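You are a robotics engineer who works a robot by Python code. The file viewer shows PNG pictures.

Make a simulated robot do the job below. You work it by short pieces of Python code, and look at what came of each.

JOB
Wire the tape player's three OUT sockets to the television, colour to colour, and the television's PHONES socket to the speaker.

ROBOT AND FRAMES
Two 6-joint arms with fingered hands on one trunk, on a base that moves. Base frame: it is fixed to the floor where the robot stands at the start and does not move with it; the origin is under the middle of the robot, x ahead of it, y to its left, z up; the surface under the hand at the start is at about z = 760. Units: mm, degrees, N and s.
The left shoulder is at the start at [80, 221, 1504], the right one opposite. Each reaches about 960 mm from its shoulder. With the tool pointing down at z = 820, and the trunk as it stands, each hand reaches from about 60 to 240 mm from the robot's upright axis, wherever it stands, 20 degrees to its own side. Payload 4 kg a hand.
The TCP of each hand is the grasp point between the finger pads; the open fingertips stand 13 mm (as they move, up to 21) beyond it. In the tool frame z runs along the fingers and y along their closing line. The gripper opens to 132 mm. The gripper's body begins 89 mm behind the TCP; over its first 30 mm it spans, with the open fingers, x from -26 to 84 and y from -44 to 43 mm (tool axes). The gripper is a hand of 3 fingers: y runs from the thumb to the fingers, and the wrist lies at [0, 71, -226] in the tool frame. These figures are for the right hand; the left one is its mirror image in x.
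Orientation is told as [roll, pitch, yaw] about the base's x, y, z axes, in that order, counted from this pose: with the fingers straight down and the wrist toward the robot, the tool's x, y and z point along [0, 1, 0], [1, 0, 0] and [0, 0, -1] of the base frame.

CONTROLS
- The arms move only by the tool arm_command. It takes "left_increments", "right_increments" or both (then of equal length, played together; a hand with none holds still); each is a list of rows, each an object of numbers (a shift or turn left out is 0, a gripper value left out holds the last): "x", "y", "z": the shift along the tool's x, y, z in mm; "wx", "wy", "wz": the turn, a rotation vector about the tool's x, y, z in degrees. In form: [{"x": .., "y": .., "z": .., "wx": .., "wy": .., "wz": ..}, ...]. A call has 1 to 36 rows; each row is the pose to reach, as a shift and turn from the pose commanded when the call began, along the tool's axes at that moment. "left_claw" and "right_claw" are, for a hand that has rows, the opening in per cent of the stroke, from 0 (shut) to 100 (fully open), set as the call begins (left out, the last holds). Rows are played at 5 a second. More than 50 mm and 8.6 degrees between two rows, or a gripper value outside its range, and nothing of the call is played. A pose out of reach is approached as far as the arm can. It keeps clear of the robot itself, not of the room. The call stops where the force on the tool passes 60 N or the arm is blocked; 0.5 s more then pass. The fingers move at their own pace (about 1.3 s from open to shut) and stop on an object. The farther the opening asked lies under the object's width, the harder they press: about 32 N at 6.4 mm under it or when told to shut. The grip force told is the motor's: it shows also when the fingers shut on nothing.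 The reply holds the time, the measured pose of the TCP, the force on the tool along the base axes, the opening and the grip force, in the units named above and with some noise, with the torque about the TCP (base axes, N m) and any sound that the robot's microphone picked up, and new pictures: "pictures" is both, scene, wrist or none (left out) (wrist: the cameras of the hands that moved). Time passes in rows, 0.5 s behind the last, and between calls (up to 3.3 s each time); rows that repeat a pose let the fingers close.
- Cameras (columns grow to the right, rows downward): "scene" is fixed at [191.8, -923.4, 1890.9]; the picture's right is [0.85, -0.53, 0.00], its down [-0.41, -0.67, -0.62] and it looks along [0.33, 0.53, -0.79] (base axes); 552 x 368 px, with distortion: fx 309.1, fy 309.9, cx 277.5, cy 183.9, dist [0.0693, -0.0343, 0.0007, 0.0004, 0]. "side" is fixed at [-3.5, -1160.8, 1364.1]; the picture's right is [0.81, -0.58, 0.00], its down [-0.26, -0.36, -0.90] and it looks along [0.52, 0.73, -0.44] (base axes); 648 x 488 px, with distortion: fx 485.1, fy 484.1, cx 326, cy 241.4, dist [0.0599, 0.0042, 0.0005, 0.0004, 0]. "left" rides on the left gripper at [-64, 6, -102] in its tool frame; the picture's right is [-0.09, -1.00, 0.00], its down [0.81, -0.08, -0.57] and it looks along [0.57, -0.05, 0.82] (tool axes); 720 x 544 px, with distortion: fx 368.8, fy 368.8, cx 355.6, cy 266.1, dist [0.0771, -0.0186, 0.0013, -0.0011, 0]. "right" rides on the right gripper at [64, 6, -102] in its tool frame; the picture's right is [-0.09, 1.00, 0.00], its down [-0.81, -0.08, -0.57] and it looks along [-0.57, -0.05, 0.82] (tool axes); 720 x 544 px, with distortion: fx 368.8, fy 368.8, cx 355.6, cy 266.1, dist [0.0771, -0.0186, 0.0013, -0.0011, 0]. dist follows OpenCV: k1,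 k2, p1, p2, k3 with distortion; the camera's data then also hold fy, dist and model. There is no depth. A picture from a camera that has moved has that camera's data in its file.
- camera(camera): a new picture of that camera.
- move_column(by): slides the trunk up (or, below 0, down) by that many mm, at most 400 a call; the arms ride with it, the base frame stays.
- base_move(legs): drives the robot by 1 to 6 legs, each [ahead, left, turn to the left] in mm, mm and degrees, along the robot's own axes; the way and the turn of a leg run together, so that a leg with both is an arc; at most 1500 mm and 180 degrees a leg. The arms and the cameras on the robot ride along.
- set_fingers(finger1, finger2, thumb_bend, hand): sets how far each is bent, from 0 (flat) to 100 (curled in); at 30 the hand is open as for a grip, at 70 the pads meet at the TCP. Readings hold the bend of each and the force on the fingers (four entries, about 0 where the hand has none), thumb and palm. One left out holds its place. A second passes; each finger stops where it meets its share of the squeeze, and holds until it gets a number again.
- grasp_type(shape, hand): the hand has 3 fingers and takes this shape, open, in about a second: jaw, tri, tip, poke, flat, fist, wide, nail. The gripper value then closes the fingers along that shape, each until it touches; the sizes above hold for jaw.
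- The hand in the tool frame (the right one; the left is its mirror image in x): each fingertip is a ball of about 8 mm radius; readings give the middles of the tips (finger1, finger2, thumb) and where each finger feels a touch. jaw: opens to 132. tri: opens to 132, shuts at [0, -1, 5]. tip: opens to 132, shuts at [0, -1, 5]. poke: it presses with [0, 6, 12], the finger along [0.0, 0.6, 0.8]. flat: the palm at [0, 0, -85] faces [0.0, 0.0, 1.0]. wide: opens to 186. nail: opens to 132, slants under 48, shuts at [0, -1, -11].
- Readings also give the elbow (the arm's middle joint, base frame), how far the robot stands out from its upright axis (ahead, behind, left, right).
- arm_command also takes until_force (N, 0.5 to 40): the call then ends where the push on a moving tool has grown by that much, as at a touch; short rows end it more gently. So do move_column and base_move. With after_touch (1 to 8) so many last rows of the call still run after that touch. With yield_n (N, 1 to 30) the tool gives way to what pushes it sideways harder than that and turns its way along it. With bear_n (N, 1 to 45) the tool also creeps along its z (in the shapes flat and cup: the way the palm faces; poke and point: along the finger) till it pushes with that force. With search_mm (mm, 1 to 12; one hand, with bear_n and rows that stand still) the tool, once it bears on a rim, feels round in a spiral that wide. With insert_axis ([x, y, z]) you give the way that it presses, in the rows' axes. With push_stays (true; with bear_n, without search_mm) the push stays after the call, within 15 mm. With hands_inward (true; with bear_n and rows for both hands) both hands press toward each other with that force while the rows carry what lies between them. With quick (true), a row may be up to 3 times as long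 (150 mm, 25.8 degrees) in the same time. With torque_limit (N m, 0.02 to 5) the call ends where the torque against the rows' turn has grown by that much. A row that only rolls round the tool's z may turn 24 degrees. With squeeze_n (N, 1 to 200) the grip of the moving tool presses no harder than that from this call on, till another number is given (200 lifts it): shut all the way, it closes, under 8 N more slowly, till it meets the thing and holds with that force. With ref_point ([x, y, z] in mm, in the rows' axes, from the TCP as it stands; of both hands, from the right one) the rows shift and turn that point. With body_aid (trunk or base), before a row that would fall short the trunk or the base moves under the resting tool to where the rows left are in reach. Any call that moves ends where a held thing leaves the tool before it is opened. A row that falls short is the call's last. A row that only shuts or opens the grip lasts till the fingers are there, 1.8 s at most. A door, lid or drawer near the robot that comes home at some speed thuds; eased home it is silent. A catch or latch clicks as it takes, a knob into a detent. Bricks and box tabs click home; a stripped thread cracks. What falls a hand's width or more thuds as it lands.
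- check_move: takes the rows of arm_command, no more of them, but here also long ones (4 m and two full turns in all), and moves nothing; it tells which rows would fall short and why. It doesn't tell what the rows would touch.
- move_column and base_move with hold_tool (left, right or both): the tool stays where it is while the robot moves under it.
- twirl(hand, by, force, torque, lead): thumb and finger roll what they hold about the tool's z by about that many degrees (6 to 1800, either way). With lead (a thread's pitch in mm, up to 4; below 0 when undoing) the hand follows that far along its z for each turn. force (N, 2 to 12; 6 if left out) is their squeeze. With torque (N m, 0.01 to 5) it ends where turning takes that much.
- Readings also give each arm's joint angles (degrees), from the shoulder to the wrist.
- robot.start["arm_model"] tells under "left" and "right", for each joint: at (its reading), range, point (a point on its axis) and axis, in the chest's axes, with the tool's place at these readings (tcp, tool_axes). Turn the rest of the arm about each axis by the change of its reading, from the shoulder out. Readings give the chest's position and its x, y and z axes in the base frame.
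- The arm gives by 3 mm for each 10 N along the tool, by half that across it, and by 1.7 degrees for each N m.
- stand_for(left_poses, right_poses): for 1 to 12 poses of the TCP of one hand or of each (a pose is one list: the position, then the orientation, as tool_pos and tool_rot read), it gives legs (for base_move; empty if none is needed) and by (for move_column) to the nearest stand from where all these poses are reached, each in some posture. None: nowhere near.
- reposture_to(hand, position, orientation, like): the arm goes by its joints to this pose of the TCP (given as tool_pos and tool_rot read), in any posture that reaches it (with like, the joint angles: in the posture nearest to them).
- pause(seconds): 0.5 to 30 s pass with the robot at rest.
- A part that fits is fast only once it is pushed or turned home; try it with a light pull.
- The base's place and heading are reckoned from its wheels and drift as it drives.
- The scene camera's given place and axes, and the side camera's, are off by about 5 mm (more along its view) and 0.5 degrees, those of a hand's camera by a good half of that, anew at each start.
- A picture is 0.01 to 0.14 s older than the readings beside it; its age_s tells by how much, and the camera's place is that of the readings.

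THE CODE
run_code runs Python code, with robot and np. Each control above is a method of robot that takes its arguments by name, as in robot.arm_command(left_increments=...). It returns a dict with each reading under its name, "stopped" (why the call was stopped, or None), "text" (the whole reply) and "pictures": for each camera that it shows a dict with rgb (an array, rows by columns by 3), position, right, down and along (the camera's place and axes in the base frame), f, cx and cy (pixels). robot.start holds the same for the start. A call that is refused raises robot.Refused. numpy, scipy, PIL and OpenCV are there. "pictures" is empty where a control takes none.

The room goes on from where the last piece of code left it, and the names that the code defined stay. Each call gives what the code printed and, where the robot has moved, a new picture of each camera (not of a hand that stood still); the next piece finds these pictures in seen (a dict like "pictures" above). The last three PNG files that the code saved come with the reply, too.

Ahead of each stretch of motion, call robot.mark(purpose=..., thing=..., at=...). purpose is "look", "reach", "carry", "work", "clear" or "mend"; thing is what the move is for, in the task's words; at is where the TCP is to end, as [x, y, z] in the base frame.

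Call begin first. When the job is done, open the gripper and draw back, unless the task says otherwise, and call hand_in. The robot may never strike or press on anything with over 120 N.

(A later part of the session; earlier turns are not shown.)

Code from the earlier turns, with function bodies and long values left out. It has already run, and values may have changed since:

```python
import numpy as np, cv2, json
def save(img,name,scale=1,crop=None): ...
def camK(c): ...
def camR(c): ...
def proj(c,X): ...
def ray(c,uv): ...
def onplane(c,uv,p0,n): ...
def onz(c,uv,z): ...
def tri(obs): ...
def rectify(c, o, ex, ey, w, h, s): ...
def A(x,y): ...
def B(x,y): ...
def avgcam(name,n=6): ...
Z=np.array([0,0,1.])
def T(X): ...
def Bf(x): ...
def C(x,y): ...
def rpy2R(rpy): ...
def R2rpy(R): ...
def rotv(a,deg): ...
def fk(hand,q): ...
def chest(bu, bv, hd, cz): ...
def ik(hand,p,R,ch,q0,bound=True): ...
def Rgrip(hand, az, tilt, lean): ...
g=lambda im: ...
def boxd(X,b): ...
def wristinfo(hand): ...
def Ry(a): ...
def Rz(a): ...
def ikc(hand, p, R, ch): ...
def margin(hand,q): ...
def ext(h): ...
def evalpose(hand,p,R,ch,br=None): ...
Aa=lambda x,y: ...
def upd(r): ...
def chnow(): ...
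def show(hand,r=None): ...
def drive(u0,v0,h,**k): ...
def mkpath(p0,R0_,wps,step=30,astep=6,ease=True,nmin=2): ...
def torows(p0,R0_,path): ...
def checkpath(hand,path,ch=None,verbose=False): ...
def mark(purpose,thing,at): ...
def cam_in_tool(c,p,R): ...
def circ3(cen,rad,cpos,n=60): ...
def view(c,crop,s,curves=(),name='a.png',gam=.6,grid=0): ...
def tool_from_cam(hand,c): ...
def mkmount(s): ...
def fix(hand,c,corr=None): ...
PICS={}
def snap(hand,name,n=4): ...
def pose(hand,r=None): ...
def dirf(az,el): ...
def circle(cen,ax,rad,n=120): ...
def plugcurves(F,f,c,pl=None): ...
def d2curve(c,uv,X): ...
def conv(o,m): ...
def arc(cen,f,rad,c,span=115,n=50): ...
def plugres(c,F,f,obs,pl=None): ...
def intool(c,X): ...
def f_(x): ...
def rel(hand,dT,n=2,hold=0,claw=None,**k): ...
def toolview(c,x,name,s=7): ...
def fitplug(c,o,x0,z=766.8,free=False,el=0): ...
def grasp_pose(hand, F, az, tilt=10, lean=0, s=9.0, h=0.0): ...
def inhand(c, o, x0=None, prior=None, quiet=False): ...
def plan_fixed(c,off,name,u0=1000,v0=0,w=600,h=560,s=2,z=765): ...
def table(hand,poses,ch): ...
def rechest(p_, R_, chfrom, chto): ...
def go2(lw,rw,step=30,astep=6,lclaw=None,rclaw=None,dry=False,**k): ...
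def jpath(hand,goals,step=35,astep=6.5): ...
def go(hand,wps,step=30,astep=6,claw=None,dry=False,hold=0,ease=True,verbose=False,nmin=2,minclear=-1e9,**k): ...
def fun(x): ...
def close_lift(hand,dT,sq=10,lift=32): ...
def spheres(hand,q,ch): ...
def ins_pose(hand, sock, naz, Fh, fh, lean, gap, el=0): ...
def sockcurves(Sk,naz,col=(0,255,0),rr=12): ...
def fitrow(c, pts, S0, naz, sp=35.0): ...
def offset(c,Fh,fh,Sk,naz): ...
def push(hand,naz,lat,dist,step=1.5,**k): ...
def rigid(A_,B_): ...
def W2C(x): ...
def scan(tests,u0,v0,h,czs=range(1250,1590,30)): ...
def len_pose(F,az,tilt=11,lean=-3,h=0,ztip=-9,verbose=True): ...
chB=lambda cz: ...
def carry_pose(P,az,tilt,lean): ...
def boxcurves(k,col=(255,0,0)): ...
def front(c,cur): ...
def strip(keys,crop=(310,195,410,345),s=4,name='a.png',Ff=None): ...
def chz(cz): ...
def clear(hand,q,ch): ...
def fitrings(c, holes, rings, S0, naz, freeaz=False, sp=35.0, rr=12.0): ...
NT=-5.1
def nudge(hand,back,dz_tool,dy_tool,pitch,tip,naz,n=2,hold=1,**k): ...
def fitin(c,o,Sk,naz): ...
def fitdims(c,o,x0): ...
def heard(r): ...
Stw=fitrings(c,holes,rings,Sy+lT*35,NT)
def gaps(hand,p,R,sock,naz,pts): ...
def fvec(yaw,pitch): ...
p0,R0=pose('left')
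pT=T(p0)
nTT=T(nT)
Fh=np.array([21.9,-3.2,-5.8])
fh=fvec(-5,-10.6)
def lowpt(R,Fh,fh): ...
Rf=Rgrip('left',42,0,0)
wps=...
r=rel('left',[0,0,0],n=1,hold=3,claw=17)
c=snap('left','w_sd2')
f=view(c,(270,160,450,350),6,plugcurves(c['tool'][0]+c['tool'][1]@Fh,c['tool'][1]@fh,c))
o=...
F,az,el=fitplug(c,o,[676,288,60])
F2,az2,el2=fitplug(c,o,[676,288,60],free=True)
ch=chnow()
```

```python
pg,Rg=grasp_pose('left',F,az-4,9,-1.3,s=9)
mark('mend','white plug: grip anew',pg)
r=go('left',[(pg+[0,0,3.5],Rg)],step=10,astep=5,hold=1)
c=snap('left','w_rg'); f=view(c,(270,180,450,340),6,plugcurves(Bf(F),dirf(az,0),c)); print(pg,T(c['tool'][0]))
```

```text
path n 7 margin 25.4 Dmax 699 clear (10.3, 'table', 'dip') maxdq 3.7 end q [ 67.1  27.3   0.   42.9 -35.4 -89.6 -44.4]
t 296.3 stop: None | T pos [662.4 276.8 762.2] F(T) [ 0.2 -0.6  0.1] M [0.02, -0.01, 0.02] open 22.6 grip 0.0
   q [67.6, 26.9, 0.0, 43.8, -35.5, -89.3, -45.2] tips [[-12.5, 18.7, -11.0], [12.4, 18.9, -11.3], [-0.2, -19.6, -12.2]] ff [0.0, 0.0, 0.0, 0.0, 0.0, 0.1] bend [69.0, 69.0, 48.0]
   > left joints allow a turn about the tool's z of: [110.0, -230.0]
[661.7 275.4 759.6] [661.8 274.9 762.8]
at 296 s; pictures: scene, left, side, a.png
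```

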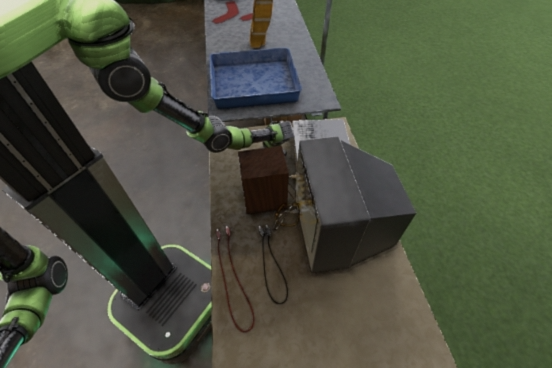

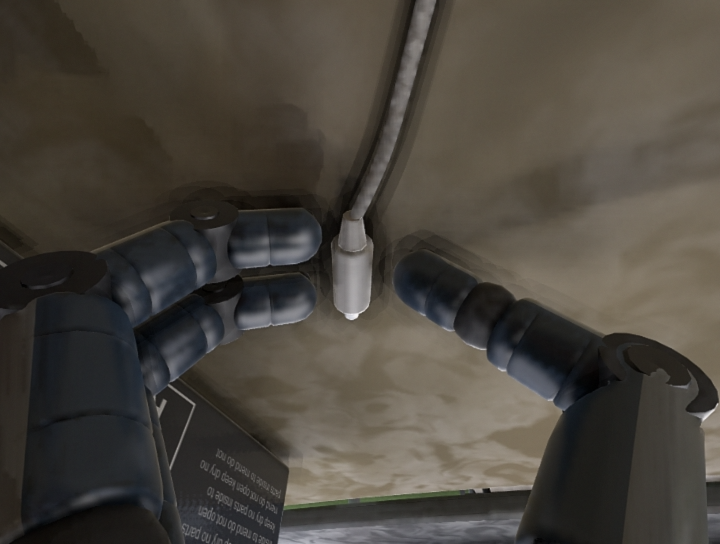

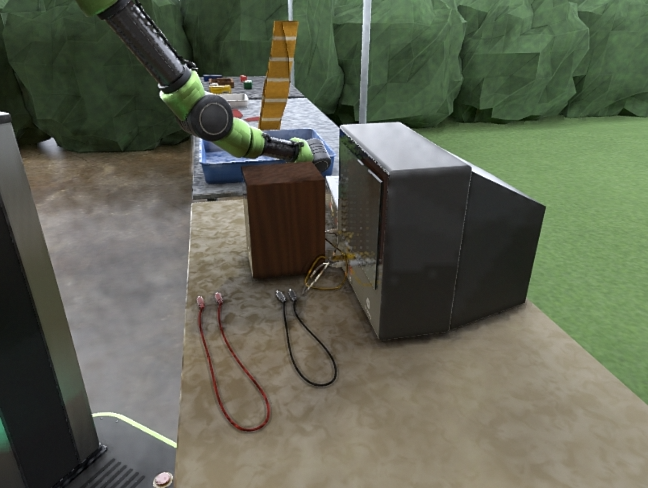

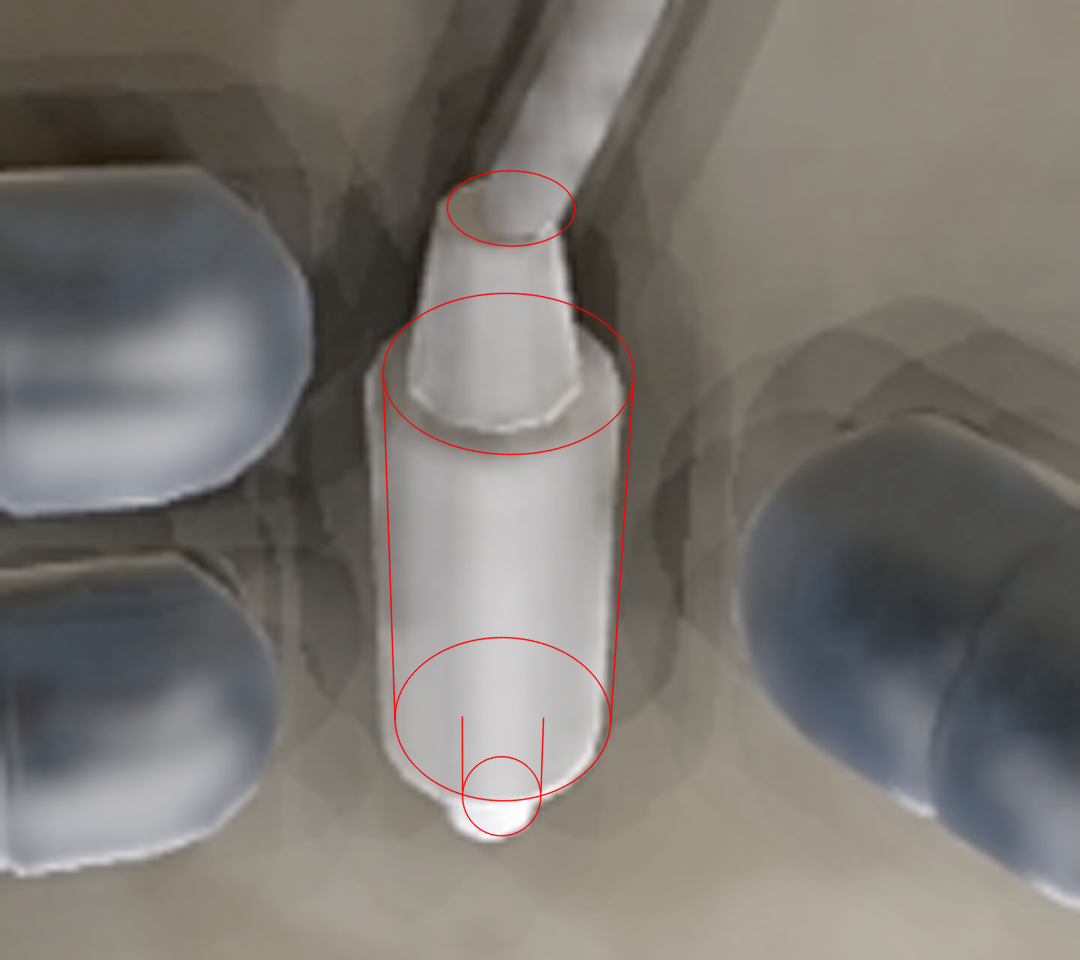

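```python
print(list(PICS.keys()))
p,R=c['tool']; print('F in tool',R.T@(Bf(F)-p))
for k,cc in PICS.items():
    try: print(k,T(cc['tool'][0]),np.round(np.degrees(np.arcsin(cc['tool'][1][2,:2])),1))
    except Exception as e: print(k,e)
```

```text
['y_pre', 'y_pre2', 'y_touch', 'y_grip', 'nail', 'nail2', 'y_grip2', 'y_lift', 'tv1', 'lcal', 'rcal', 'y2pre', 'y2pre2', 'y2lift', 'tv2', 'tv3', 'tv4', 'tv5', 'tv6', 'tv7', 'gapview', 'y1pre', 'y1pre2', 'y1lift', 'top', 'cord1', 'cord2', 'rake1', 'rake2', 'rake3', 'rake4', 'rec0', 'len1', 'len2', 'len3', 'len4', 'len5', 'len6', 'y3pre', 'y3pre2', 'y3lift', 'hold0', 'hold1', 'gap1', 'gap2', 'gap3', 'gap4', 'gap5', 'gap5b', 'tp1', 'tp1b', 'tp2', 'tp3', 'tp3b', 'tp4', 'tp5', 'tp6', 'tp7', 'tp8', 'tp9', 'wr1', 'w1pre', 'w1pre2', 'w1lift', 'w2', 'w3', 'w3b', 'w4', 'w5', 'w6', 'w7', 'w8', 'w9pre', 'w9pre2', 'w9lift', 'wg1', 'wg2', 'wt1', 'wt2', 'wt3', 'w_now', 'w_sd', 'w_sd2', 'w_rg']
F in tool [19.8 -1.1 -0.9]
y_pre [ 906.8 -444.1  833. ] [-11.9  -0. ]
y_pre2 [ 911.1 -435.7  782.7] [-12.    0.1]
y_touch [ 912.3 -434.7  777.5] [-12.    0.3]
y_grip [ 911.  -432.5  777.6] [-12.   -0.1]
nail [ 911.9 -437.6  806.2] [-12.1  -0.1]
nail2 [ 912.5 -429.   767.2] [-10.1  -3.7]
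y_grip2 [ 910.7 -427.9  759.8] [-9.8  2.6]
y_lift [ 910.2 -427.5  791.1] [-9.8  2.8]
tv1 [ 643.5 -150.7  806.1] [-7.7 28.2]
lcal [ 592.1 -465.7  838.9] [10.1 -0.3]
rcal [  -54.6 -1120.3   847.1] [-9.1  2.7]
y2pre [ 906.2 -418.4  802.3] [9.9 2.9]
y2pre2 [ 923.1 -395.5  763.9] [9.9 2.9]
y2lift [ 919.8 -399.6  789.8] [9.9 3. ]
tv2 [642.4 -86.1 798.7] [  7.9 -37.7]
tv3 [672.7 -43.3 802.1] [  1.7 -56.8]
tv4 [691.5 -36.8 801.2] [  1.6 -56.8]
tv5 [698.1 -39.1 801.2] [  1.6 -56.9]
tv6 [705.3 -37.9 800.6] [  1.4 -56.7]
tv7 [703.4 -37.3 801.8] [  1.8 -56.7]
gapview [ 644.8 -267.2  855.1] [  9.5 -15. ]
y1pre [ 661.1 -482.3  802.6] [10.   2.8]
y1pre2 [ 647.4 -476.4  764.3] [9.9 3.3]
y1lift [ 646.9 -470.6  791.7] [9.9 3.3]
top [ 694.5 -250.  1129.4] [42.2  0.4]
cord1 [ 668.  -157.9  804.9] [4.2 3. ]
cord2 [ 681.7 -148.5  759.4] [1.7 1.2]
rake1 [ 683.3 -191.6  797.1] [ 8.8 -8. ]
rake2 [ 707.5 -198.1  771.4] [10.8 -7.1]
rake3 [ 705.8 -198.6  768.6] [11.  -7.2]
rake4 [ 690.5 -233.4  764.4] [11.  -7.1]
rec0 [ 690.5 -233.4  764.4] [11.  -7.1]
len1 [ 700.7 -203.9  784.4] [11.3  3.3]
len2 [ 703.9 -206.5  762. ] [10.8  3. ]
len3 [ 703.9 -207.1  762. ] [10.9  2.9]
len4 [ 678.6 -220.9  762.4] [10.9  2.8]
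len5 [ 640.1 -288.2  764.8] [10.8 11.9]
len6 [ 640.2 -287.6  765.2] [10.9 11.8]
y3pre [ 639.1 -290.8  803.8] [8.1 2.9]
y3pre2 [ 635.9 -281.   761.4] [4.4 0.1]
y3lift [ 637.2 -282.3  789.2] [4.3 0.1]
hold0 [ 635.5 -122.8  880.5] [ 1.6 29.6]
hold1 [ 638.5 -122.4  880.3] [ 1.7 30.1]
gap1 [ 695.6  -61.4 1048.5] [-0.1 54.9]
gap2 [ 709.2  174.9 1025.4] [ 0.  48.1]
gap3 [ 748.7   89.9 1099.9] [ 6.1 60.1]
gap4 [ 691.2  -72.3 1040.4] [ 1.3 54.6]
gap5 [ 720.2  164.6 1015.2] [ 1.4 48.4]
gap5b [ 720.2  164.6 1015.2] [ 1.4 48.4]
tp1 [713.  146.3 807.2] [ 8.  46.9]
tp1b [713.  146.3 807.2] [ 8.  46.9]
tp2 [717.6 106.9 797.6] [ 7.3 47. ]
tp3 [723.9 105.7 799.6] [ 7.4 46.9]
tp3b [723.9 105.7 799.6] [ 7.4 46.9]
tp4 [724.3 105.8 797.9] [ 7.3 46.9]
tp5 [725.4 105.6 800.2] [ 9.  46.7]
tp6 [723.4 108.1 800.9] [ 3.9 40.4]
tp7 [730.  108.1 798.7] [ 3.8 40.3]
tp8 [729.1 108.4 801.4] [ 4.  40.3]
tp9 [713.4 174.5 906. ] [ 2.8 44.1]
wr1 [ 545.4 -287.3  792. ] [ 4.  10.3]
w1pre [ 521.  -240.6  786.6] [7.7 1.9]
w1pre2 [ 520.2 -239.8  763.8] [9.9 2.6]
w1lift [ 523.3 -240.4  788.1] [9.9 2.5]
w2 [663.  -93.7 867.9] [  4.8 -35.2]
w3 [662.2 -93.4 800.1] [  4.9 -35.2]
w3b [662.2 -93.4 800.1] [  4.9 -35.2]
w4 [693.9 -70.5 798.6] [  5.7 -32.9]
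w5 [699.7 -70.4 799.1] [  5.9 -32.9]
w6 [708.  -71.2 799.4] [  5.4 -33.2]
w7 [705.7 -71.8 798.9] [  5.4 -32.7]
w8 [676.4 -96.1 891.9] [  5.4 -32.7]
w9pre [ 479.2 -239.9  784.2] [ 4.3 -0.2]
w9pre2 [ 476.4 -240.7  763.1] [ 4.  -0.3]
w9lift [ 476.5 -240.7  779.5] [ 4.1 -0.2]
wg1 [ 694.2  -72.9 1039.8] [ 1.2 54.8]
wg2 [ 719.7  171.4 1015.4] [ 1.3 47.9]
wt1 [712.2 164.5 802.5] [ 7.  37.4]
wt2 [719.1 142.7 797.2] [ 3.  31.3]
wt3 [726.2 142.1 798.2] [ 3.2 31.4]
w_now [726.2 142.1 798.2] [ 3.2 31.4]
w_sd [661.6 272.  770.5] [-0.2 -0.1]
w_sd2 [660.8 272.7 765.2] [-0.2 -0.1]
w_rg [661.8 274.9 762.8] [9.1 1.4]
at 296 s; pictures: none, as the robot has not moved
```

```python
strip(['y2pre2','y2lift','w1pre2','w1lift','w4','w9pre2','w9lift','w_rg'],crop=(310,195,410,345),s=2,name='a.png')
strip(['y2pre2','w1pre2','w9pre2','w_rg'],crop=(310,195,410,345),s=4,name='b.png')
strip(['w1lift','w4','w9lift','wt1'],crop=(310,195,410,345),s=4,name='c.png')
```

```text
at 296 s; pictures: a.png, b.png, c.png
```

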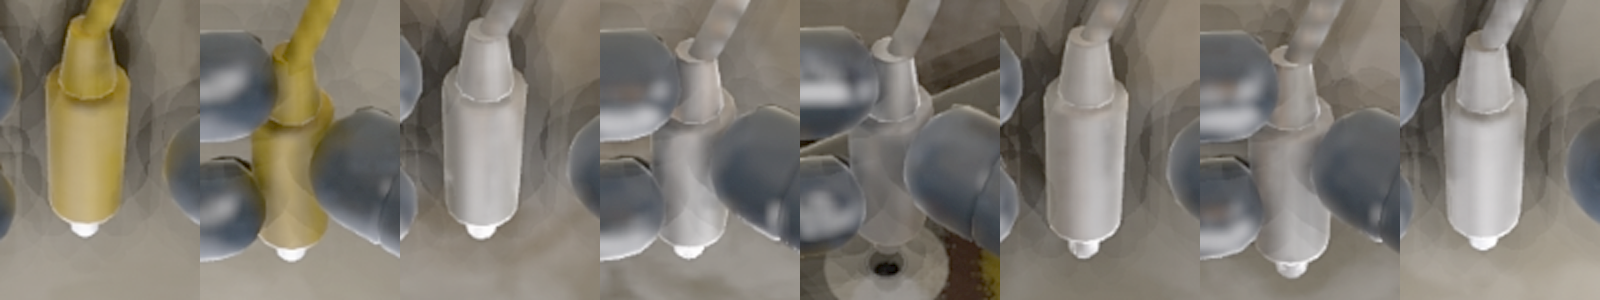

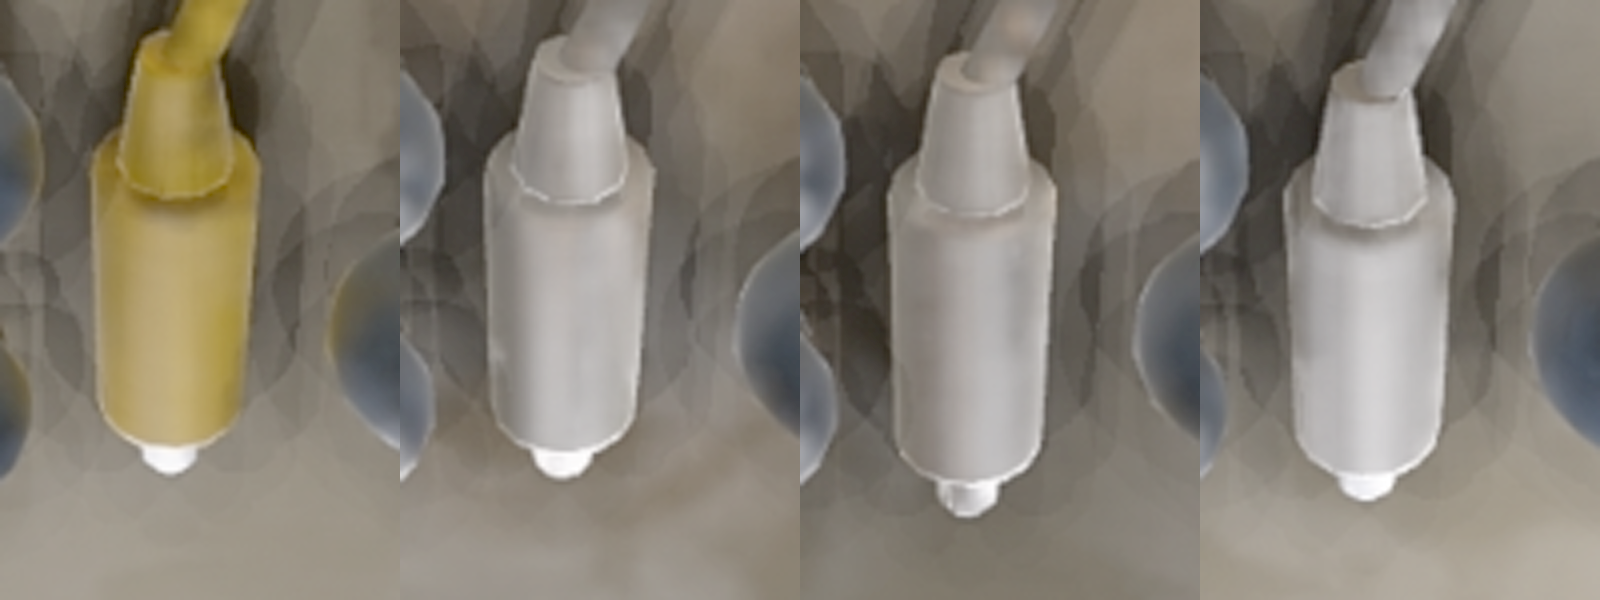

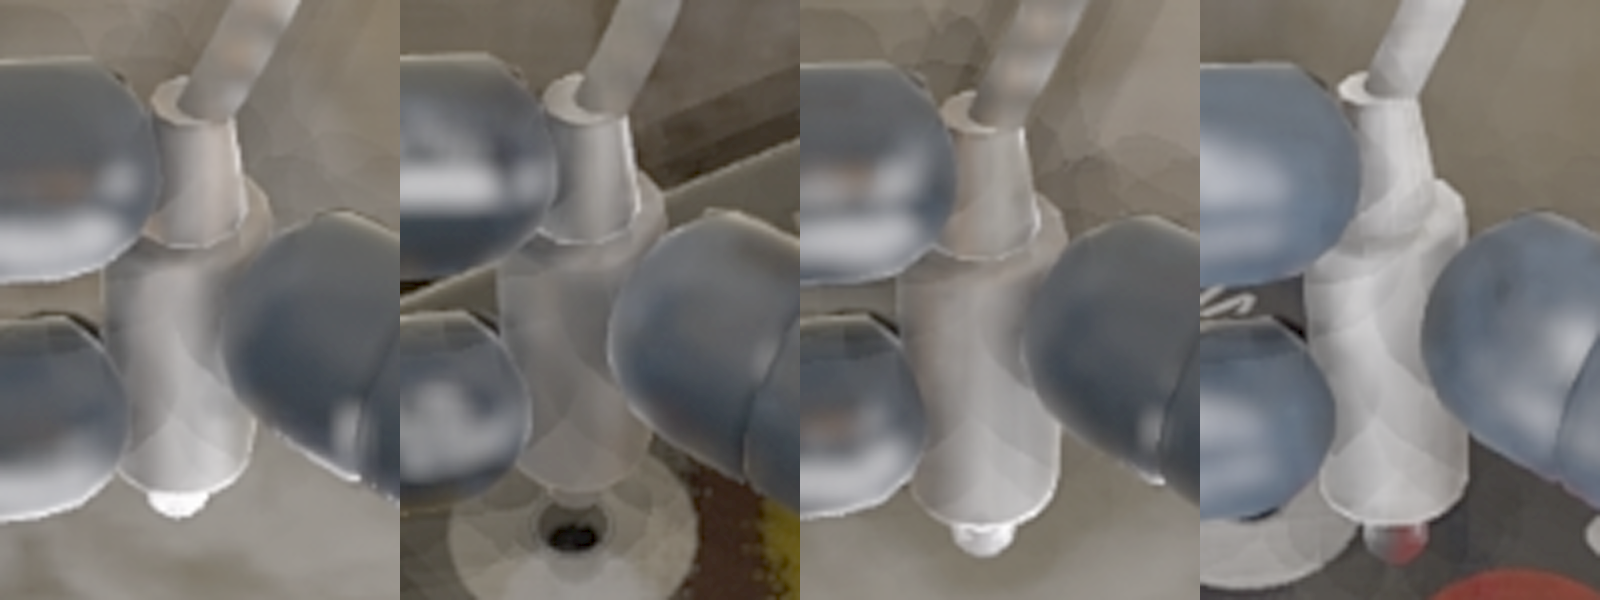

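```python
d=T(dirf(az,0))*1.4+T(np.cross(Z,dirf(az,0)))*(-0.4)+[0,0,-3.2]
r=close_lift('left',d,sq=10)
mark('carry','white plug to the tape player OUT socket',[716,143,800])
r=rel('left',[-2,-4,22],n=3,hold=1)
c=snap('left','w_lift2'); f=view(c,(300,190,420,340),7)
strip(['w1lift','w9lift','w_lift2'],crop=(310,195,410,345),s=4,name='c.png')
```

```text
t 297.3 stop: None | T pos [663.6 277.4 759.4] F(T) [-0.7 -0.7  3.1] M [0.01, 0.06, 0.0] open 22.9 grip 0.0
   q [67.6, 28.0, 0.0, 41.2, -35.6, -88.2, -44.4] tips [[-12.5, 18.7, -11.0], [12.4, 18.9, -11.3], [0.0, -19.8, -12.9]] ff [0.0, 0.0, 0.0, 0.0, 3.2, 0.0] bend [69.0, 69.0, 48.0]
   > left_mean force: [-0.77, 0.15, 3.52]
   > left_touch: [-, -, [-5.4, -17.7, -2.0]]
   > right_mean force: [0.08, -0.06, -0.13]
   > left joints allow a turn about the tool's z of: [110.0, -230.0]
t 299.1 stop: None | T pos [663.  277.2 758.2] F(T) [ 0.1 -0.3  1.9] M [-0.01, -0.02, -0.04] open 8.6 grip 10.0
   q [67.7, 28.0, 0.0, 41.0, -35.6, -87.9, -44.4] tips [[-12.7, 11.5, -12.0], [12.1, 10.7, -12.2], [0.1, -12.0, -12.8]] ff [3.3, 4.0, 0.0, 0.0, 7.6, 0.0] bend [73.0, 73.0, 55.0]
   > left_mean force: [0.26, 0.06, 0.99]
   > left_touch: [[-9.8, 6.0, -9.5], [9.7, 6.4, -7.4], [-0.4, -6.2, -10.6]]
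   > right_mean force: [0.25, -0.1, 0.07]
   > left joints allow a turn about the tool's z of: [110.0, -230.0]
t 300.2 stop: None | T pos [660.  272.5 780.3] F(T) [ 0.4 -0.   0.1] M [-0.01, 0.01, -0.02] open 8.6 grip 10.0
   q [67.4, 24.4, 0.0, 51.0, -35.5, -93.2, -47.9] tips [[-12.7, 11.5, -12.0], [12.0, 11.1, -11.0], [1.0, -11.3, -13.4]] ff [3.2, 3.4, 0.0, 0.0, 6.6, 0.0] bend [73.0, 73.0, 55.0]
   > left_touch: [[-11.1, 6.3, -9.5], [10.1, 5.9, -8.1], [0.4, -5.3, -9.4]]
   > left joints allow a turn about the tool's z of: [110.0, -230.0]
at 300 s; pictures: scene, left, side, a.png, c.png
```

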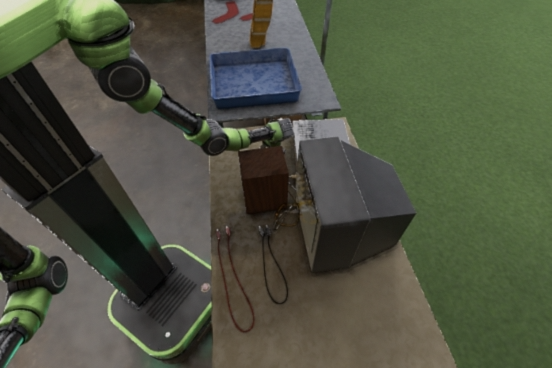

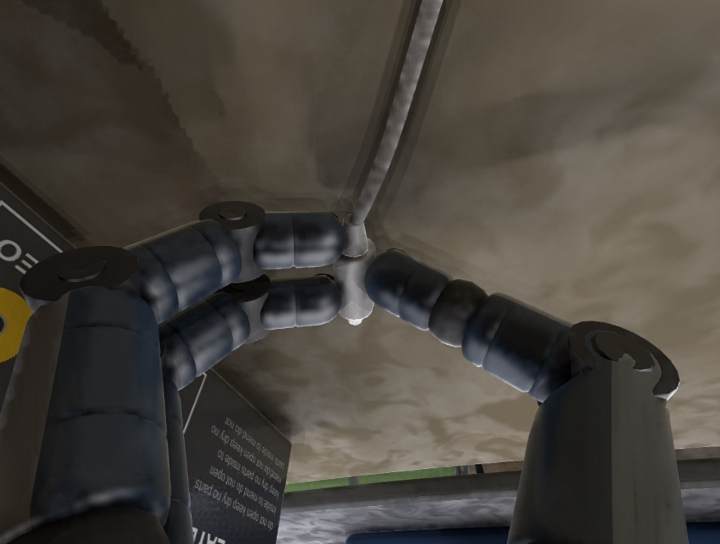

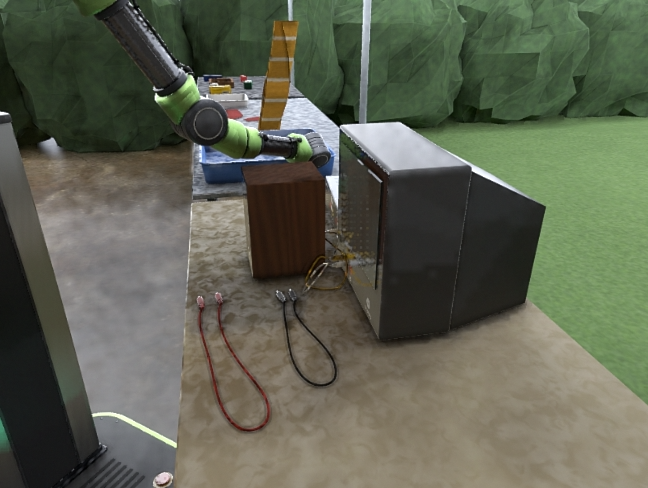

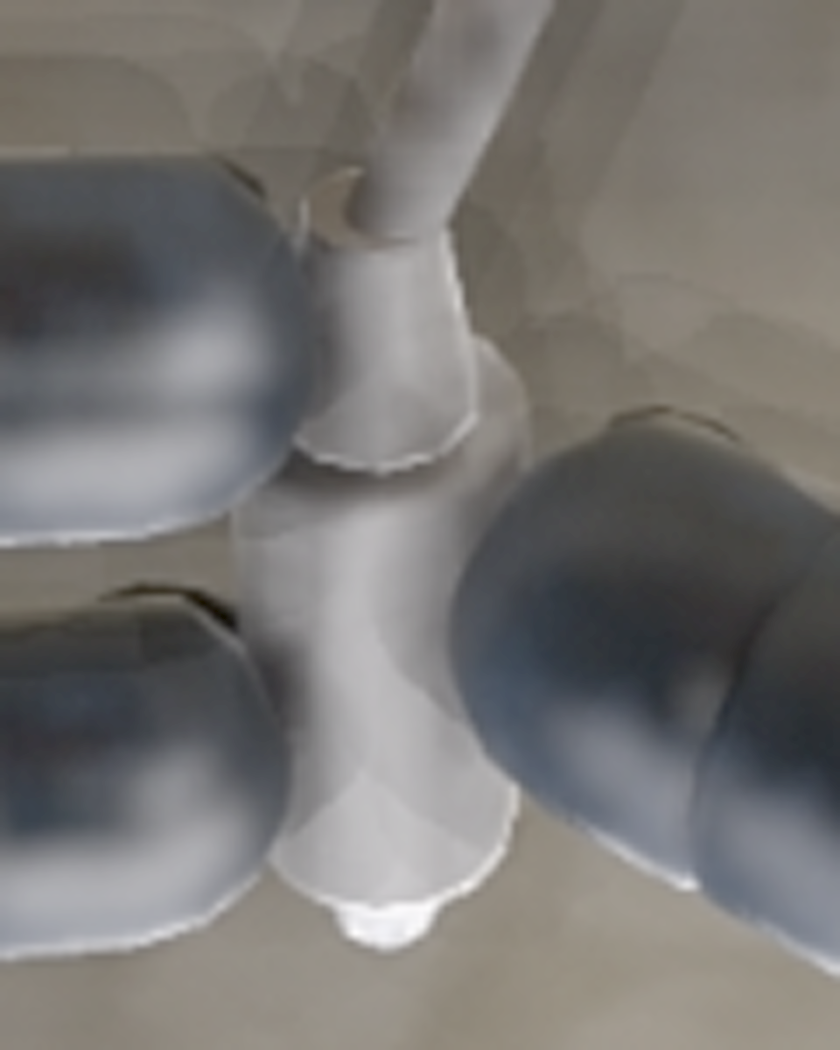

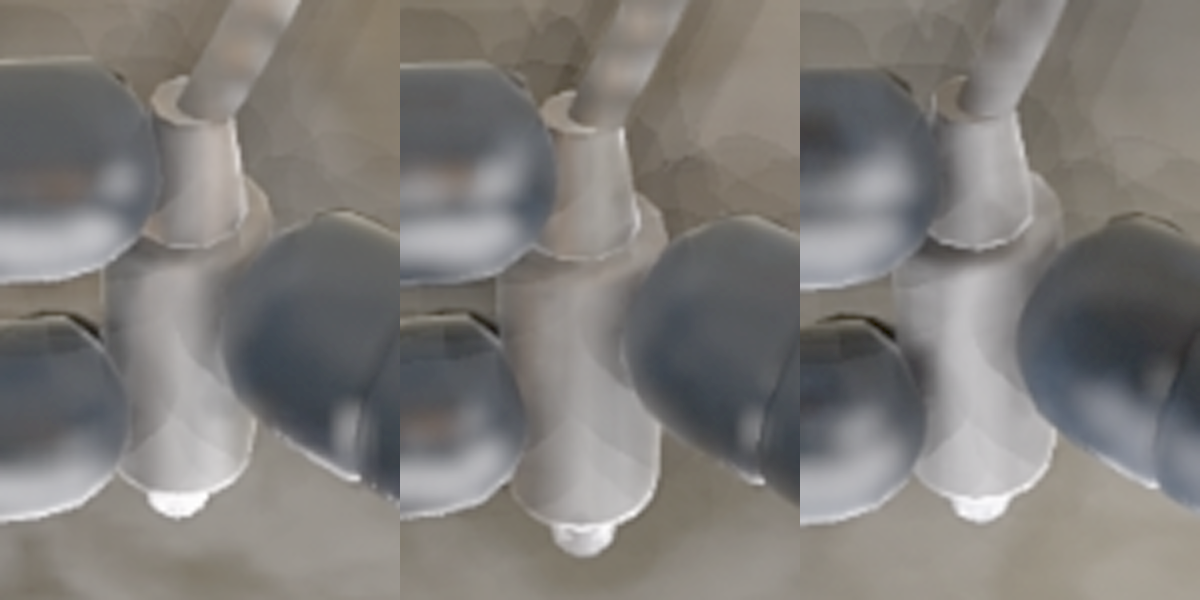

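```python
o={'S':[f(233,530),f(238,600),f(531,410),f(532,450),f(519,800)],'F':[f(290,882),f(335,905),f(450,900),f(498,858)],'T':[f(388,951),f(345,930),f(430,930)],'B':[f(490,342),f(520,380)],'E':[f(345,248),f(390,246)]}
Fh,fh=inhand(c,o,prior=(-6.5,1,9,2))
view(c,(300,190,420,340),7,plugcurves(c['tool'][0]+c['tool'][1]@Fh,c['tool'][1]@fh,c))
pi_,Ri=ins_pose('left',Stw,NT,Fh,fh,-35,14); print(pi_)
wps=[(np.array([676,238,795]),Rgrip('left',36,9,-16)),(np.array([700,180,802]),Rgrip('left',4,9,-31)),(pi_,Ri)]
go('left',wps,step=18,astep=5,dry=True,verbose=True)
```

```text
in hand F [19.6 -1.6 -4.7] yaw -6.1 pitch 8.3 zc -7.6 sd [0.4 0.1 0.5 0.2 0.4] maxres 0.92 tip [29.4 -2.6 -3.3]
[721.8 142.  796.9]
0 [659.9 269.4 780.8] [ 67.   23.2   0.   53.  -35.1 -92.6 -49.5] 676 (24.6, 'spk', 'fore')
1 [662.5 265.  783.8] [ 67.4  21.2   0.   57.  -34.1 -90.9 -54. ] 666 (24.7, 'spk', 'fore')
2 [665.2 260.2 786.6] [ 67.8  19.5   0.   60.4 -32.9 -89.1 -58.3] 658 (25.1, 'spk', 'fore')
3 [667.9 255.1 789.2] [ 68.2  18.1   0.   63.3 -31.4 -87.1 -62.6] 650 (25.8, 'spk', 'fore')
4 [670.7 249.7 791.5] [ 68.7  16.8   0.   65.7 -29.6 -85.  -66.8] 644 (26.5, 'spk', 'fore')
5 [673.4 243.9 793.5] [ 69.2  15.7   0.   67.7 -27.6 -82.8 -71. ] 638 (27.1, 'spk', 'fore')
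6 [676.1 237.9 795. ] [ 69.7  14.8   0.   69.3 -25.3 -80.7 -75.2] 633 (27.6, 'spk', 'fore')
7 [678.7 231.6 796.4] [ 70.1  14.8   0.   69.6 -23.1 -79.3 -79.8] 632 (29.1, 'spk', 'fore')
8 [681.4 225.1 797.7] [ 70.5  14.9   0.   69.7 -20.7 -78.  -84.4] 632 (30.6, 'spk', 'fore')
9 [684.2 218.3 798.9] [ 70.9  15.1   0.   69.5 -18.2 -76.9 -89. ] 633 (32.1, 'spk', 'fore')
10 [687.1 211.1 799.9] [ 71.1  15.5   0.   69.  -15.6 -75.8 -93.5] 634 (33.5, 'spk', 'fore')
11 [690.2 203.5 800.8] [ 71.3  16.    0.   68.3 -13.  -74.8 -98. ] 636 (34.9, 'spk', 'fore')
12 [693.5 195.4 801.5] [  71.4   16.6    0.    67.3  -10.3  -73.9 -102.4] 639 (35.4, 'spk', 'knuckle')
13 [697.1 186.8 801.9] [  71.3   17.4    0.    65.9   -7.6  -73.  -106.7] 643 (30.0, 'spk', 'knuckle')
14 [701.1 177.4 802. ] [  71.    18.3    0.    64.3   -5.1  -72.1 -110.9] 647 (24.0, 'spk', 'knuckle')
15 [706.7 167.  801. ] [  70.4   19.2    0.    62.5   -2.9  -70.8 -114.8] 653 (17.0, 'spk', 'knuckle')
16 [713.6 155.4 799.3] [  69.5   20.5    0.    59.9   -0.7  -69.3 -118.6] 659 (10.6, 'spk', 'knuckle')
17 [719.1 146.3 797.7] [  68.7   21.6    0.    57.7    1.   -68.1 -121.4] 665 (7.9, 'spk', 'knuckle')
18 [721.8 142.  796.9] [  68.3   22.2    0.    56.5    1.8  -67.5 -122.8] 667 (7.6, 'spk', 'knuckle')
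path n 19 margin 22.4 Dmax 676 clear (7.6, 'spk', 'knuckle') maxdq 4.6 end q [  68.3   22.2    0.    56.5    1.8  -67.5 -122.8]
at 300 s; pictures: a.png
```

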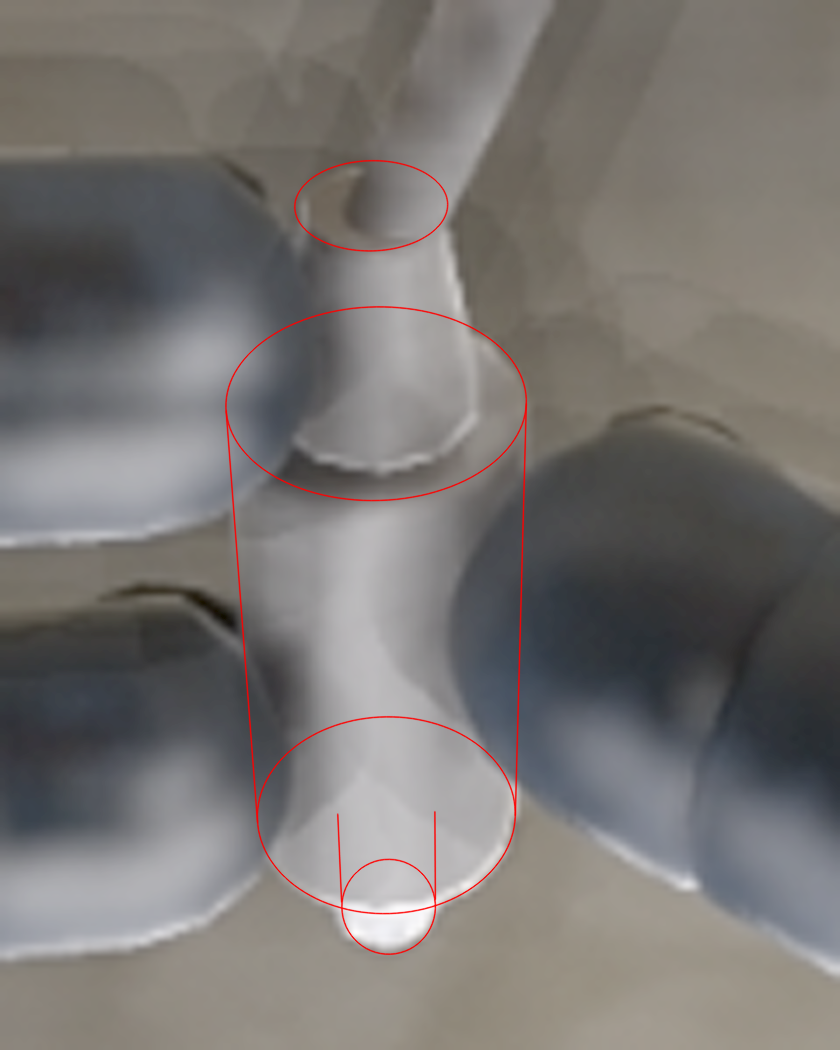

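```python
r=go('left',wps,step=22,astep=6,hold=1)
c=snap('left','wt4'); f=view(c,(280,190,520,420),5,plugcurves(c['tool'][0]+c['tool'][1]@Fh,c['tool'][1]@fh,c)+front(c,sockcurves(Stw,NT) if 0 else []))
```

```text
path n 16 margin 22.6 Dmax 675 clear (7.6, 'spk', 'knuckle') maxdq 5.6 end q [  68.3   22.2    0.    56.5    1.8  -67.5 -122.8]
t 303.9 stop: None | T pos [724.3 144.9 795.8] F(T) [ 0.1 -1.4 -0.3] M [-0.02, 0.01, -0.03] open 8.6 grip 10.0
   q [68.9, 22.6, 0.0, 56.1, 1.8, -67.6, -123.1] tips [[-12.7, 11.5, -12.0], [12.0, 11.1, -11.0], [1.0, -11.3, -13.4]] ff [3.1, 3.9, 0.0, 0.1, 6.9, 0.0] bend [73.0, 73.0, 55.0]
   > left_touch: [[-9.3, 5.0, -9.8], [8.3, 6.5, -7.3], [-0.2, -4.5, -9.9]]
   > left joints allow a turn about the tool's z of: [40.0, -50.0]
at 304 s; pictures: scene, left, side, a.png
```

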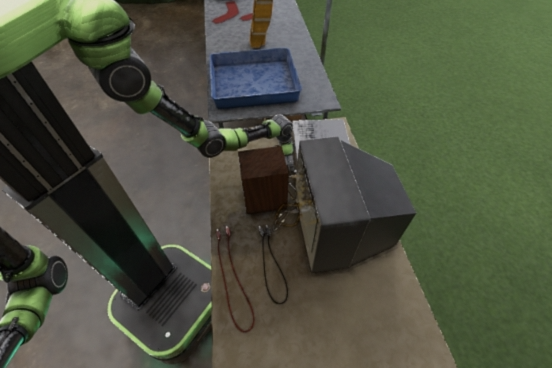

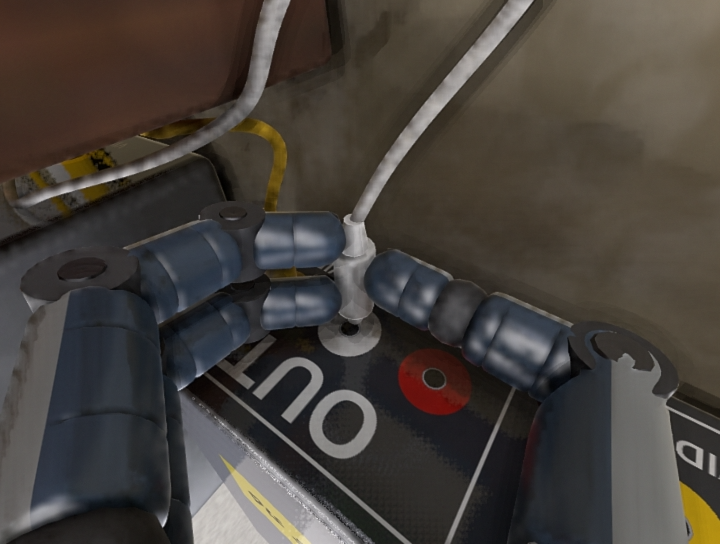

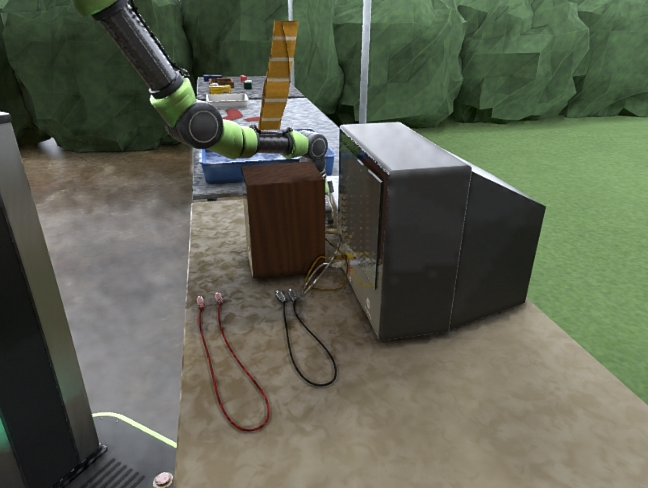

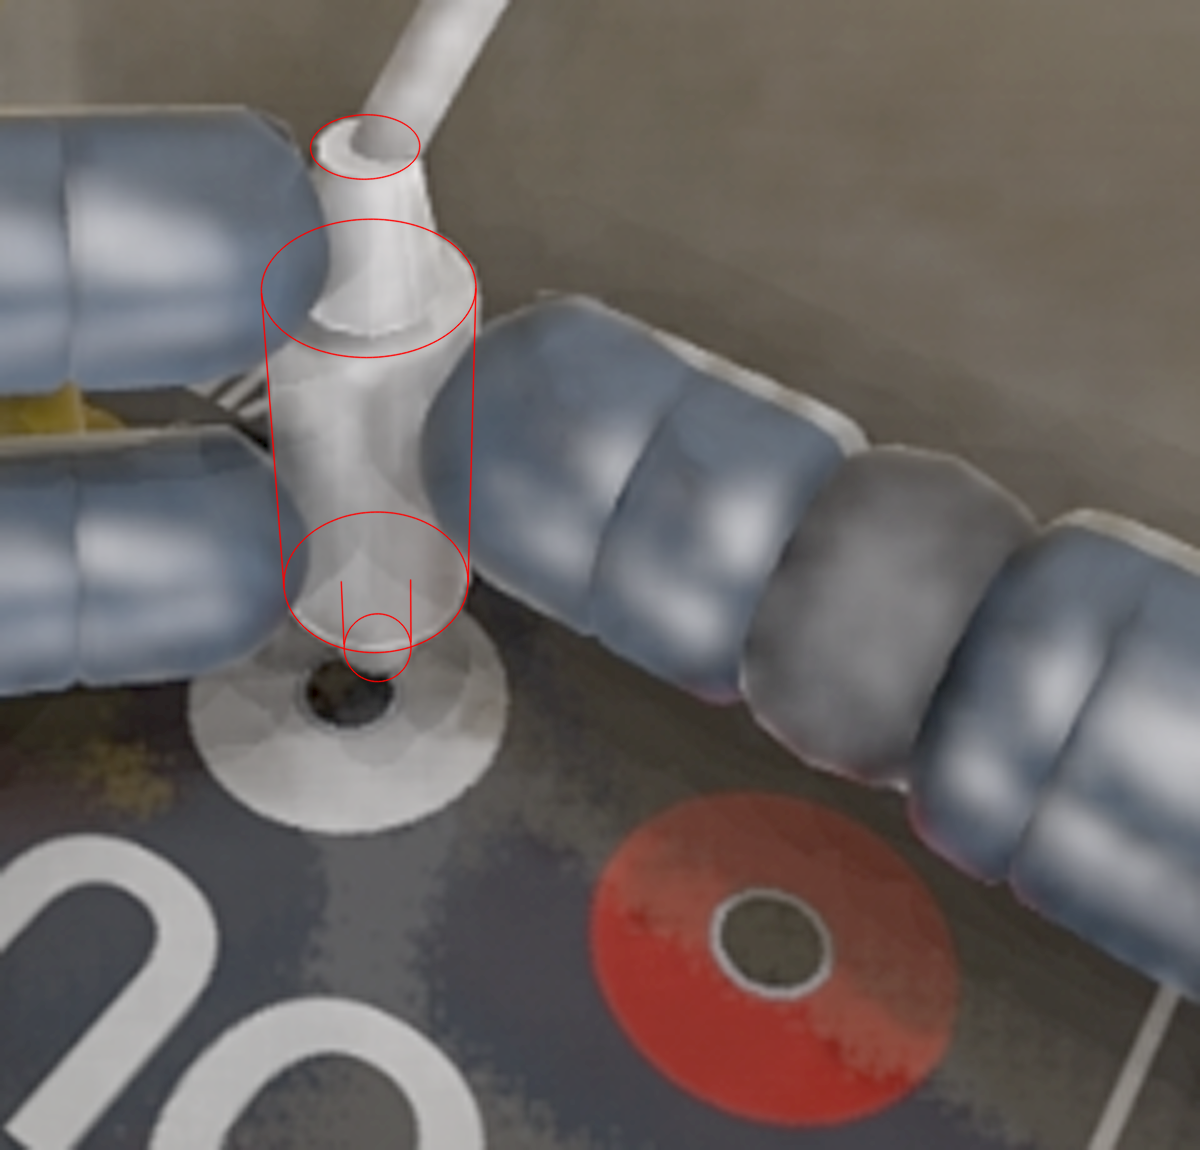

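```python
holes={0:f(349,693),1:f(771,943)}
rings={0:[f(189,705),f(230,790),f(345,833),f(460,795),f(509,705),f(490,635)],1:[f(591,935),f(640,830),f(750,791),f(900,860),f(958,980),f(910,1090),f(810,1126),f(670,1070)]}
Sk=fitrings(c,holes,rings,Stw,NT)
fitrings(c,holes,rings,Stw,NT,freeaz=True)
o={'S':[f(270,380),f(273,440),f(481,290),f(481,320),f(472,580)],'F':[f(300,622),f(340,644),f(415,645),f(455,617)],'T':[f(378,677),f(347,660),f(408,660)],'B':[f(447,235),f(472,265)],'E':[f(345,176),f(380,175),f(316,148)]}
Fh,fh=inhand(c,o,prior=(-7,1,9,2))
d=offset(c,Fh,fh,Sk,NT)
view(c,(280,190,520,420),5,plugcurves(c['tool'][0]+c['tool'][1]@Fh,c['tool'][1]@fh,c)+sockcurves(Sk,NT))
```

```text
socket [755.8 142.7 803.8] res [0.3, 0.3, 0.1, 0.3, -0.3, 0.0, -0.1, 0.1, 0.2, -0.3, 0.2, 0.8, 0.0, 0.7, 0.3, -0.1, -0.4, 1.1]
socket [755.8 142.7 803.8  -5.4] res [0.3, 0.1, 0.1, 0.4, -0.3, -0.1, -0.2, 0.0, 0.3, -0.2, 0.2, 0.8, -0.0, 0.5, 0.2, -0.0, -0.3, 1.2]
in hand F [19.5 -1.7 -4.6] yaw -5.9 pitch 8.4 zc -7.5 sd [0.4 0.1 0.4 0.2 0.4] maxres 0.85 tip [29.4 -2.7 -3.1]
tip rel socket: along -3.0 left 1.6 up -1.5 | axis yaw -0.0 pitch -0.2
at 304 s; pictures: a.png
```

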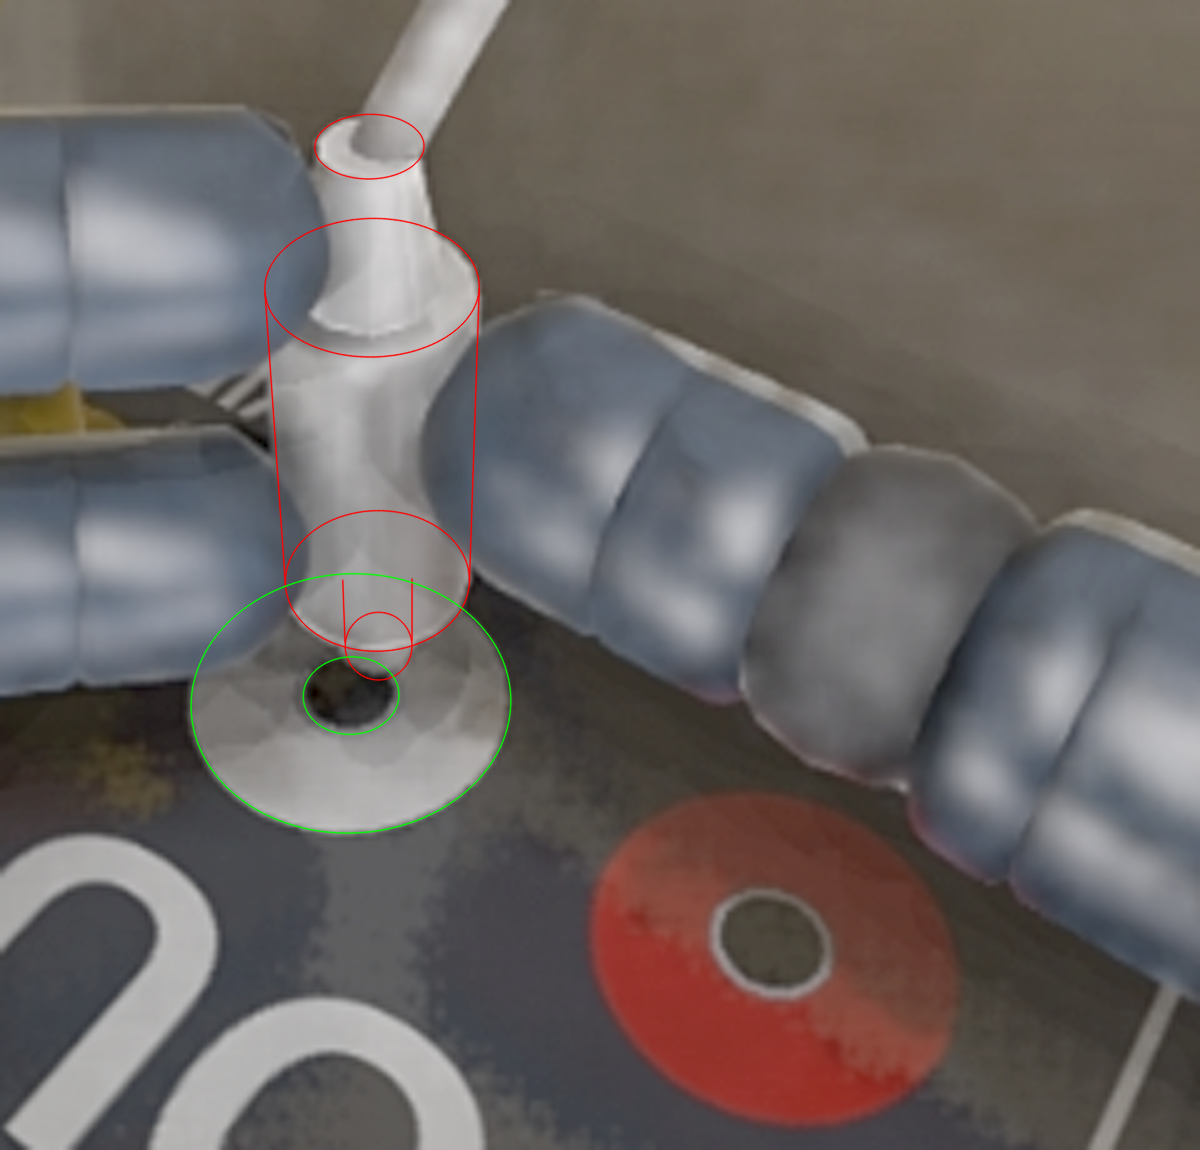

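```python
Stw=Sk
mark('work','white plug into the tape player OUT socket',T(c['tool'][0])+nTT*13)
r=push('left',NT,(-d[1],-d[2]),14,step=1.4,until_force=4)
print(heard(r))
c=snap('left','wt5'); f=view(c,(290,190,430,380),6,plugcurves(c['tool'][0]+c['tool'][1]@Fh,c['tool'][1]@fh,c)+sockcurves(Sk,NT)); offset(c,Fh,fh,Sk,NT)
```

```text
t 305.7 stop: stopped in row 7 (left hand): the force on the tool changed by as much as was asked; the commanded pose now lies on the row's line, as far along as the tool got | T pos [727.8 142.4 797.2] F(T) [-1.1  0.7 -0.8] M [-0.04, 0.01, 0.04] open 8.6 grip 10.3
   q [68.5, 23.0, 0.0, 55.9, 1.7, -67.7, -122.5] tips [[-12.7, 11.5, -12.0], [12.0, 10.7, -12.0], [1.0, -11.3, -13.4]] ff [3.4, 4.1, 0.1, 0.0, 8.1, 0.0] bend [73.0, 73.0, 55.0]
   > left_touch: [[-10.6, 6.0, -10.6], [9.2, 5.3, -7.6], [-0.7, -6.9, -10.1]]
   > left joints allow a turn about the tool's z of: [40.0, -50.0]
   > stopped in row 7 (left hand): the force on the tool changed by as much as was asked; the commanded pose now lies on the row's line, as far along as the tool got
[]
tip rel socket: along 0.9 left 0.4 up 0.8 | axis yaw 0.1 pitch -0.0
at 306 s; pictures: scene, left, side, a.png
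```

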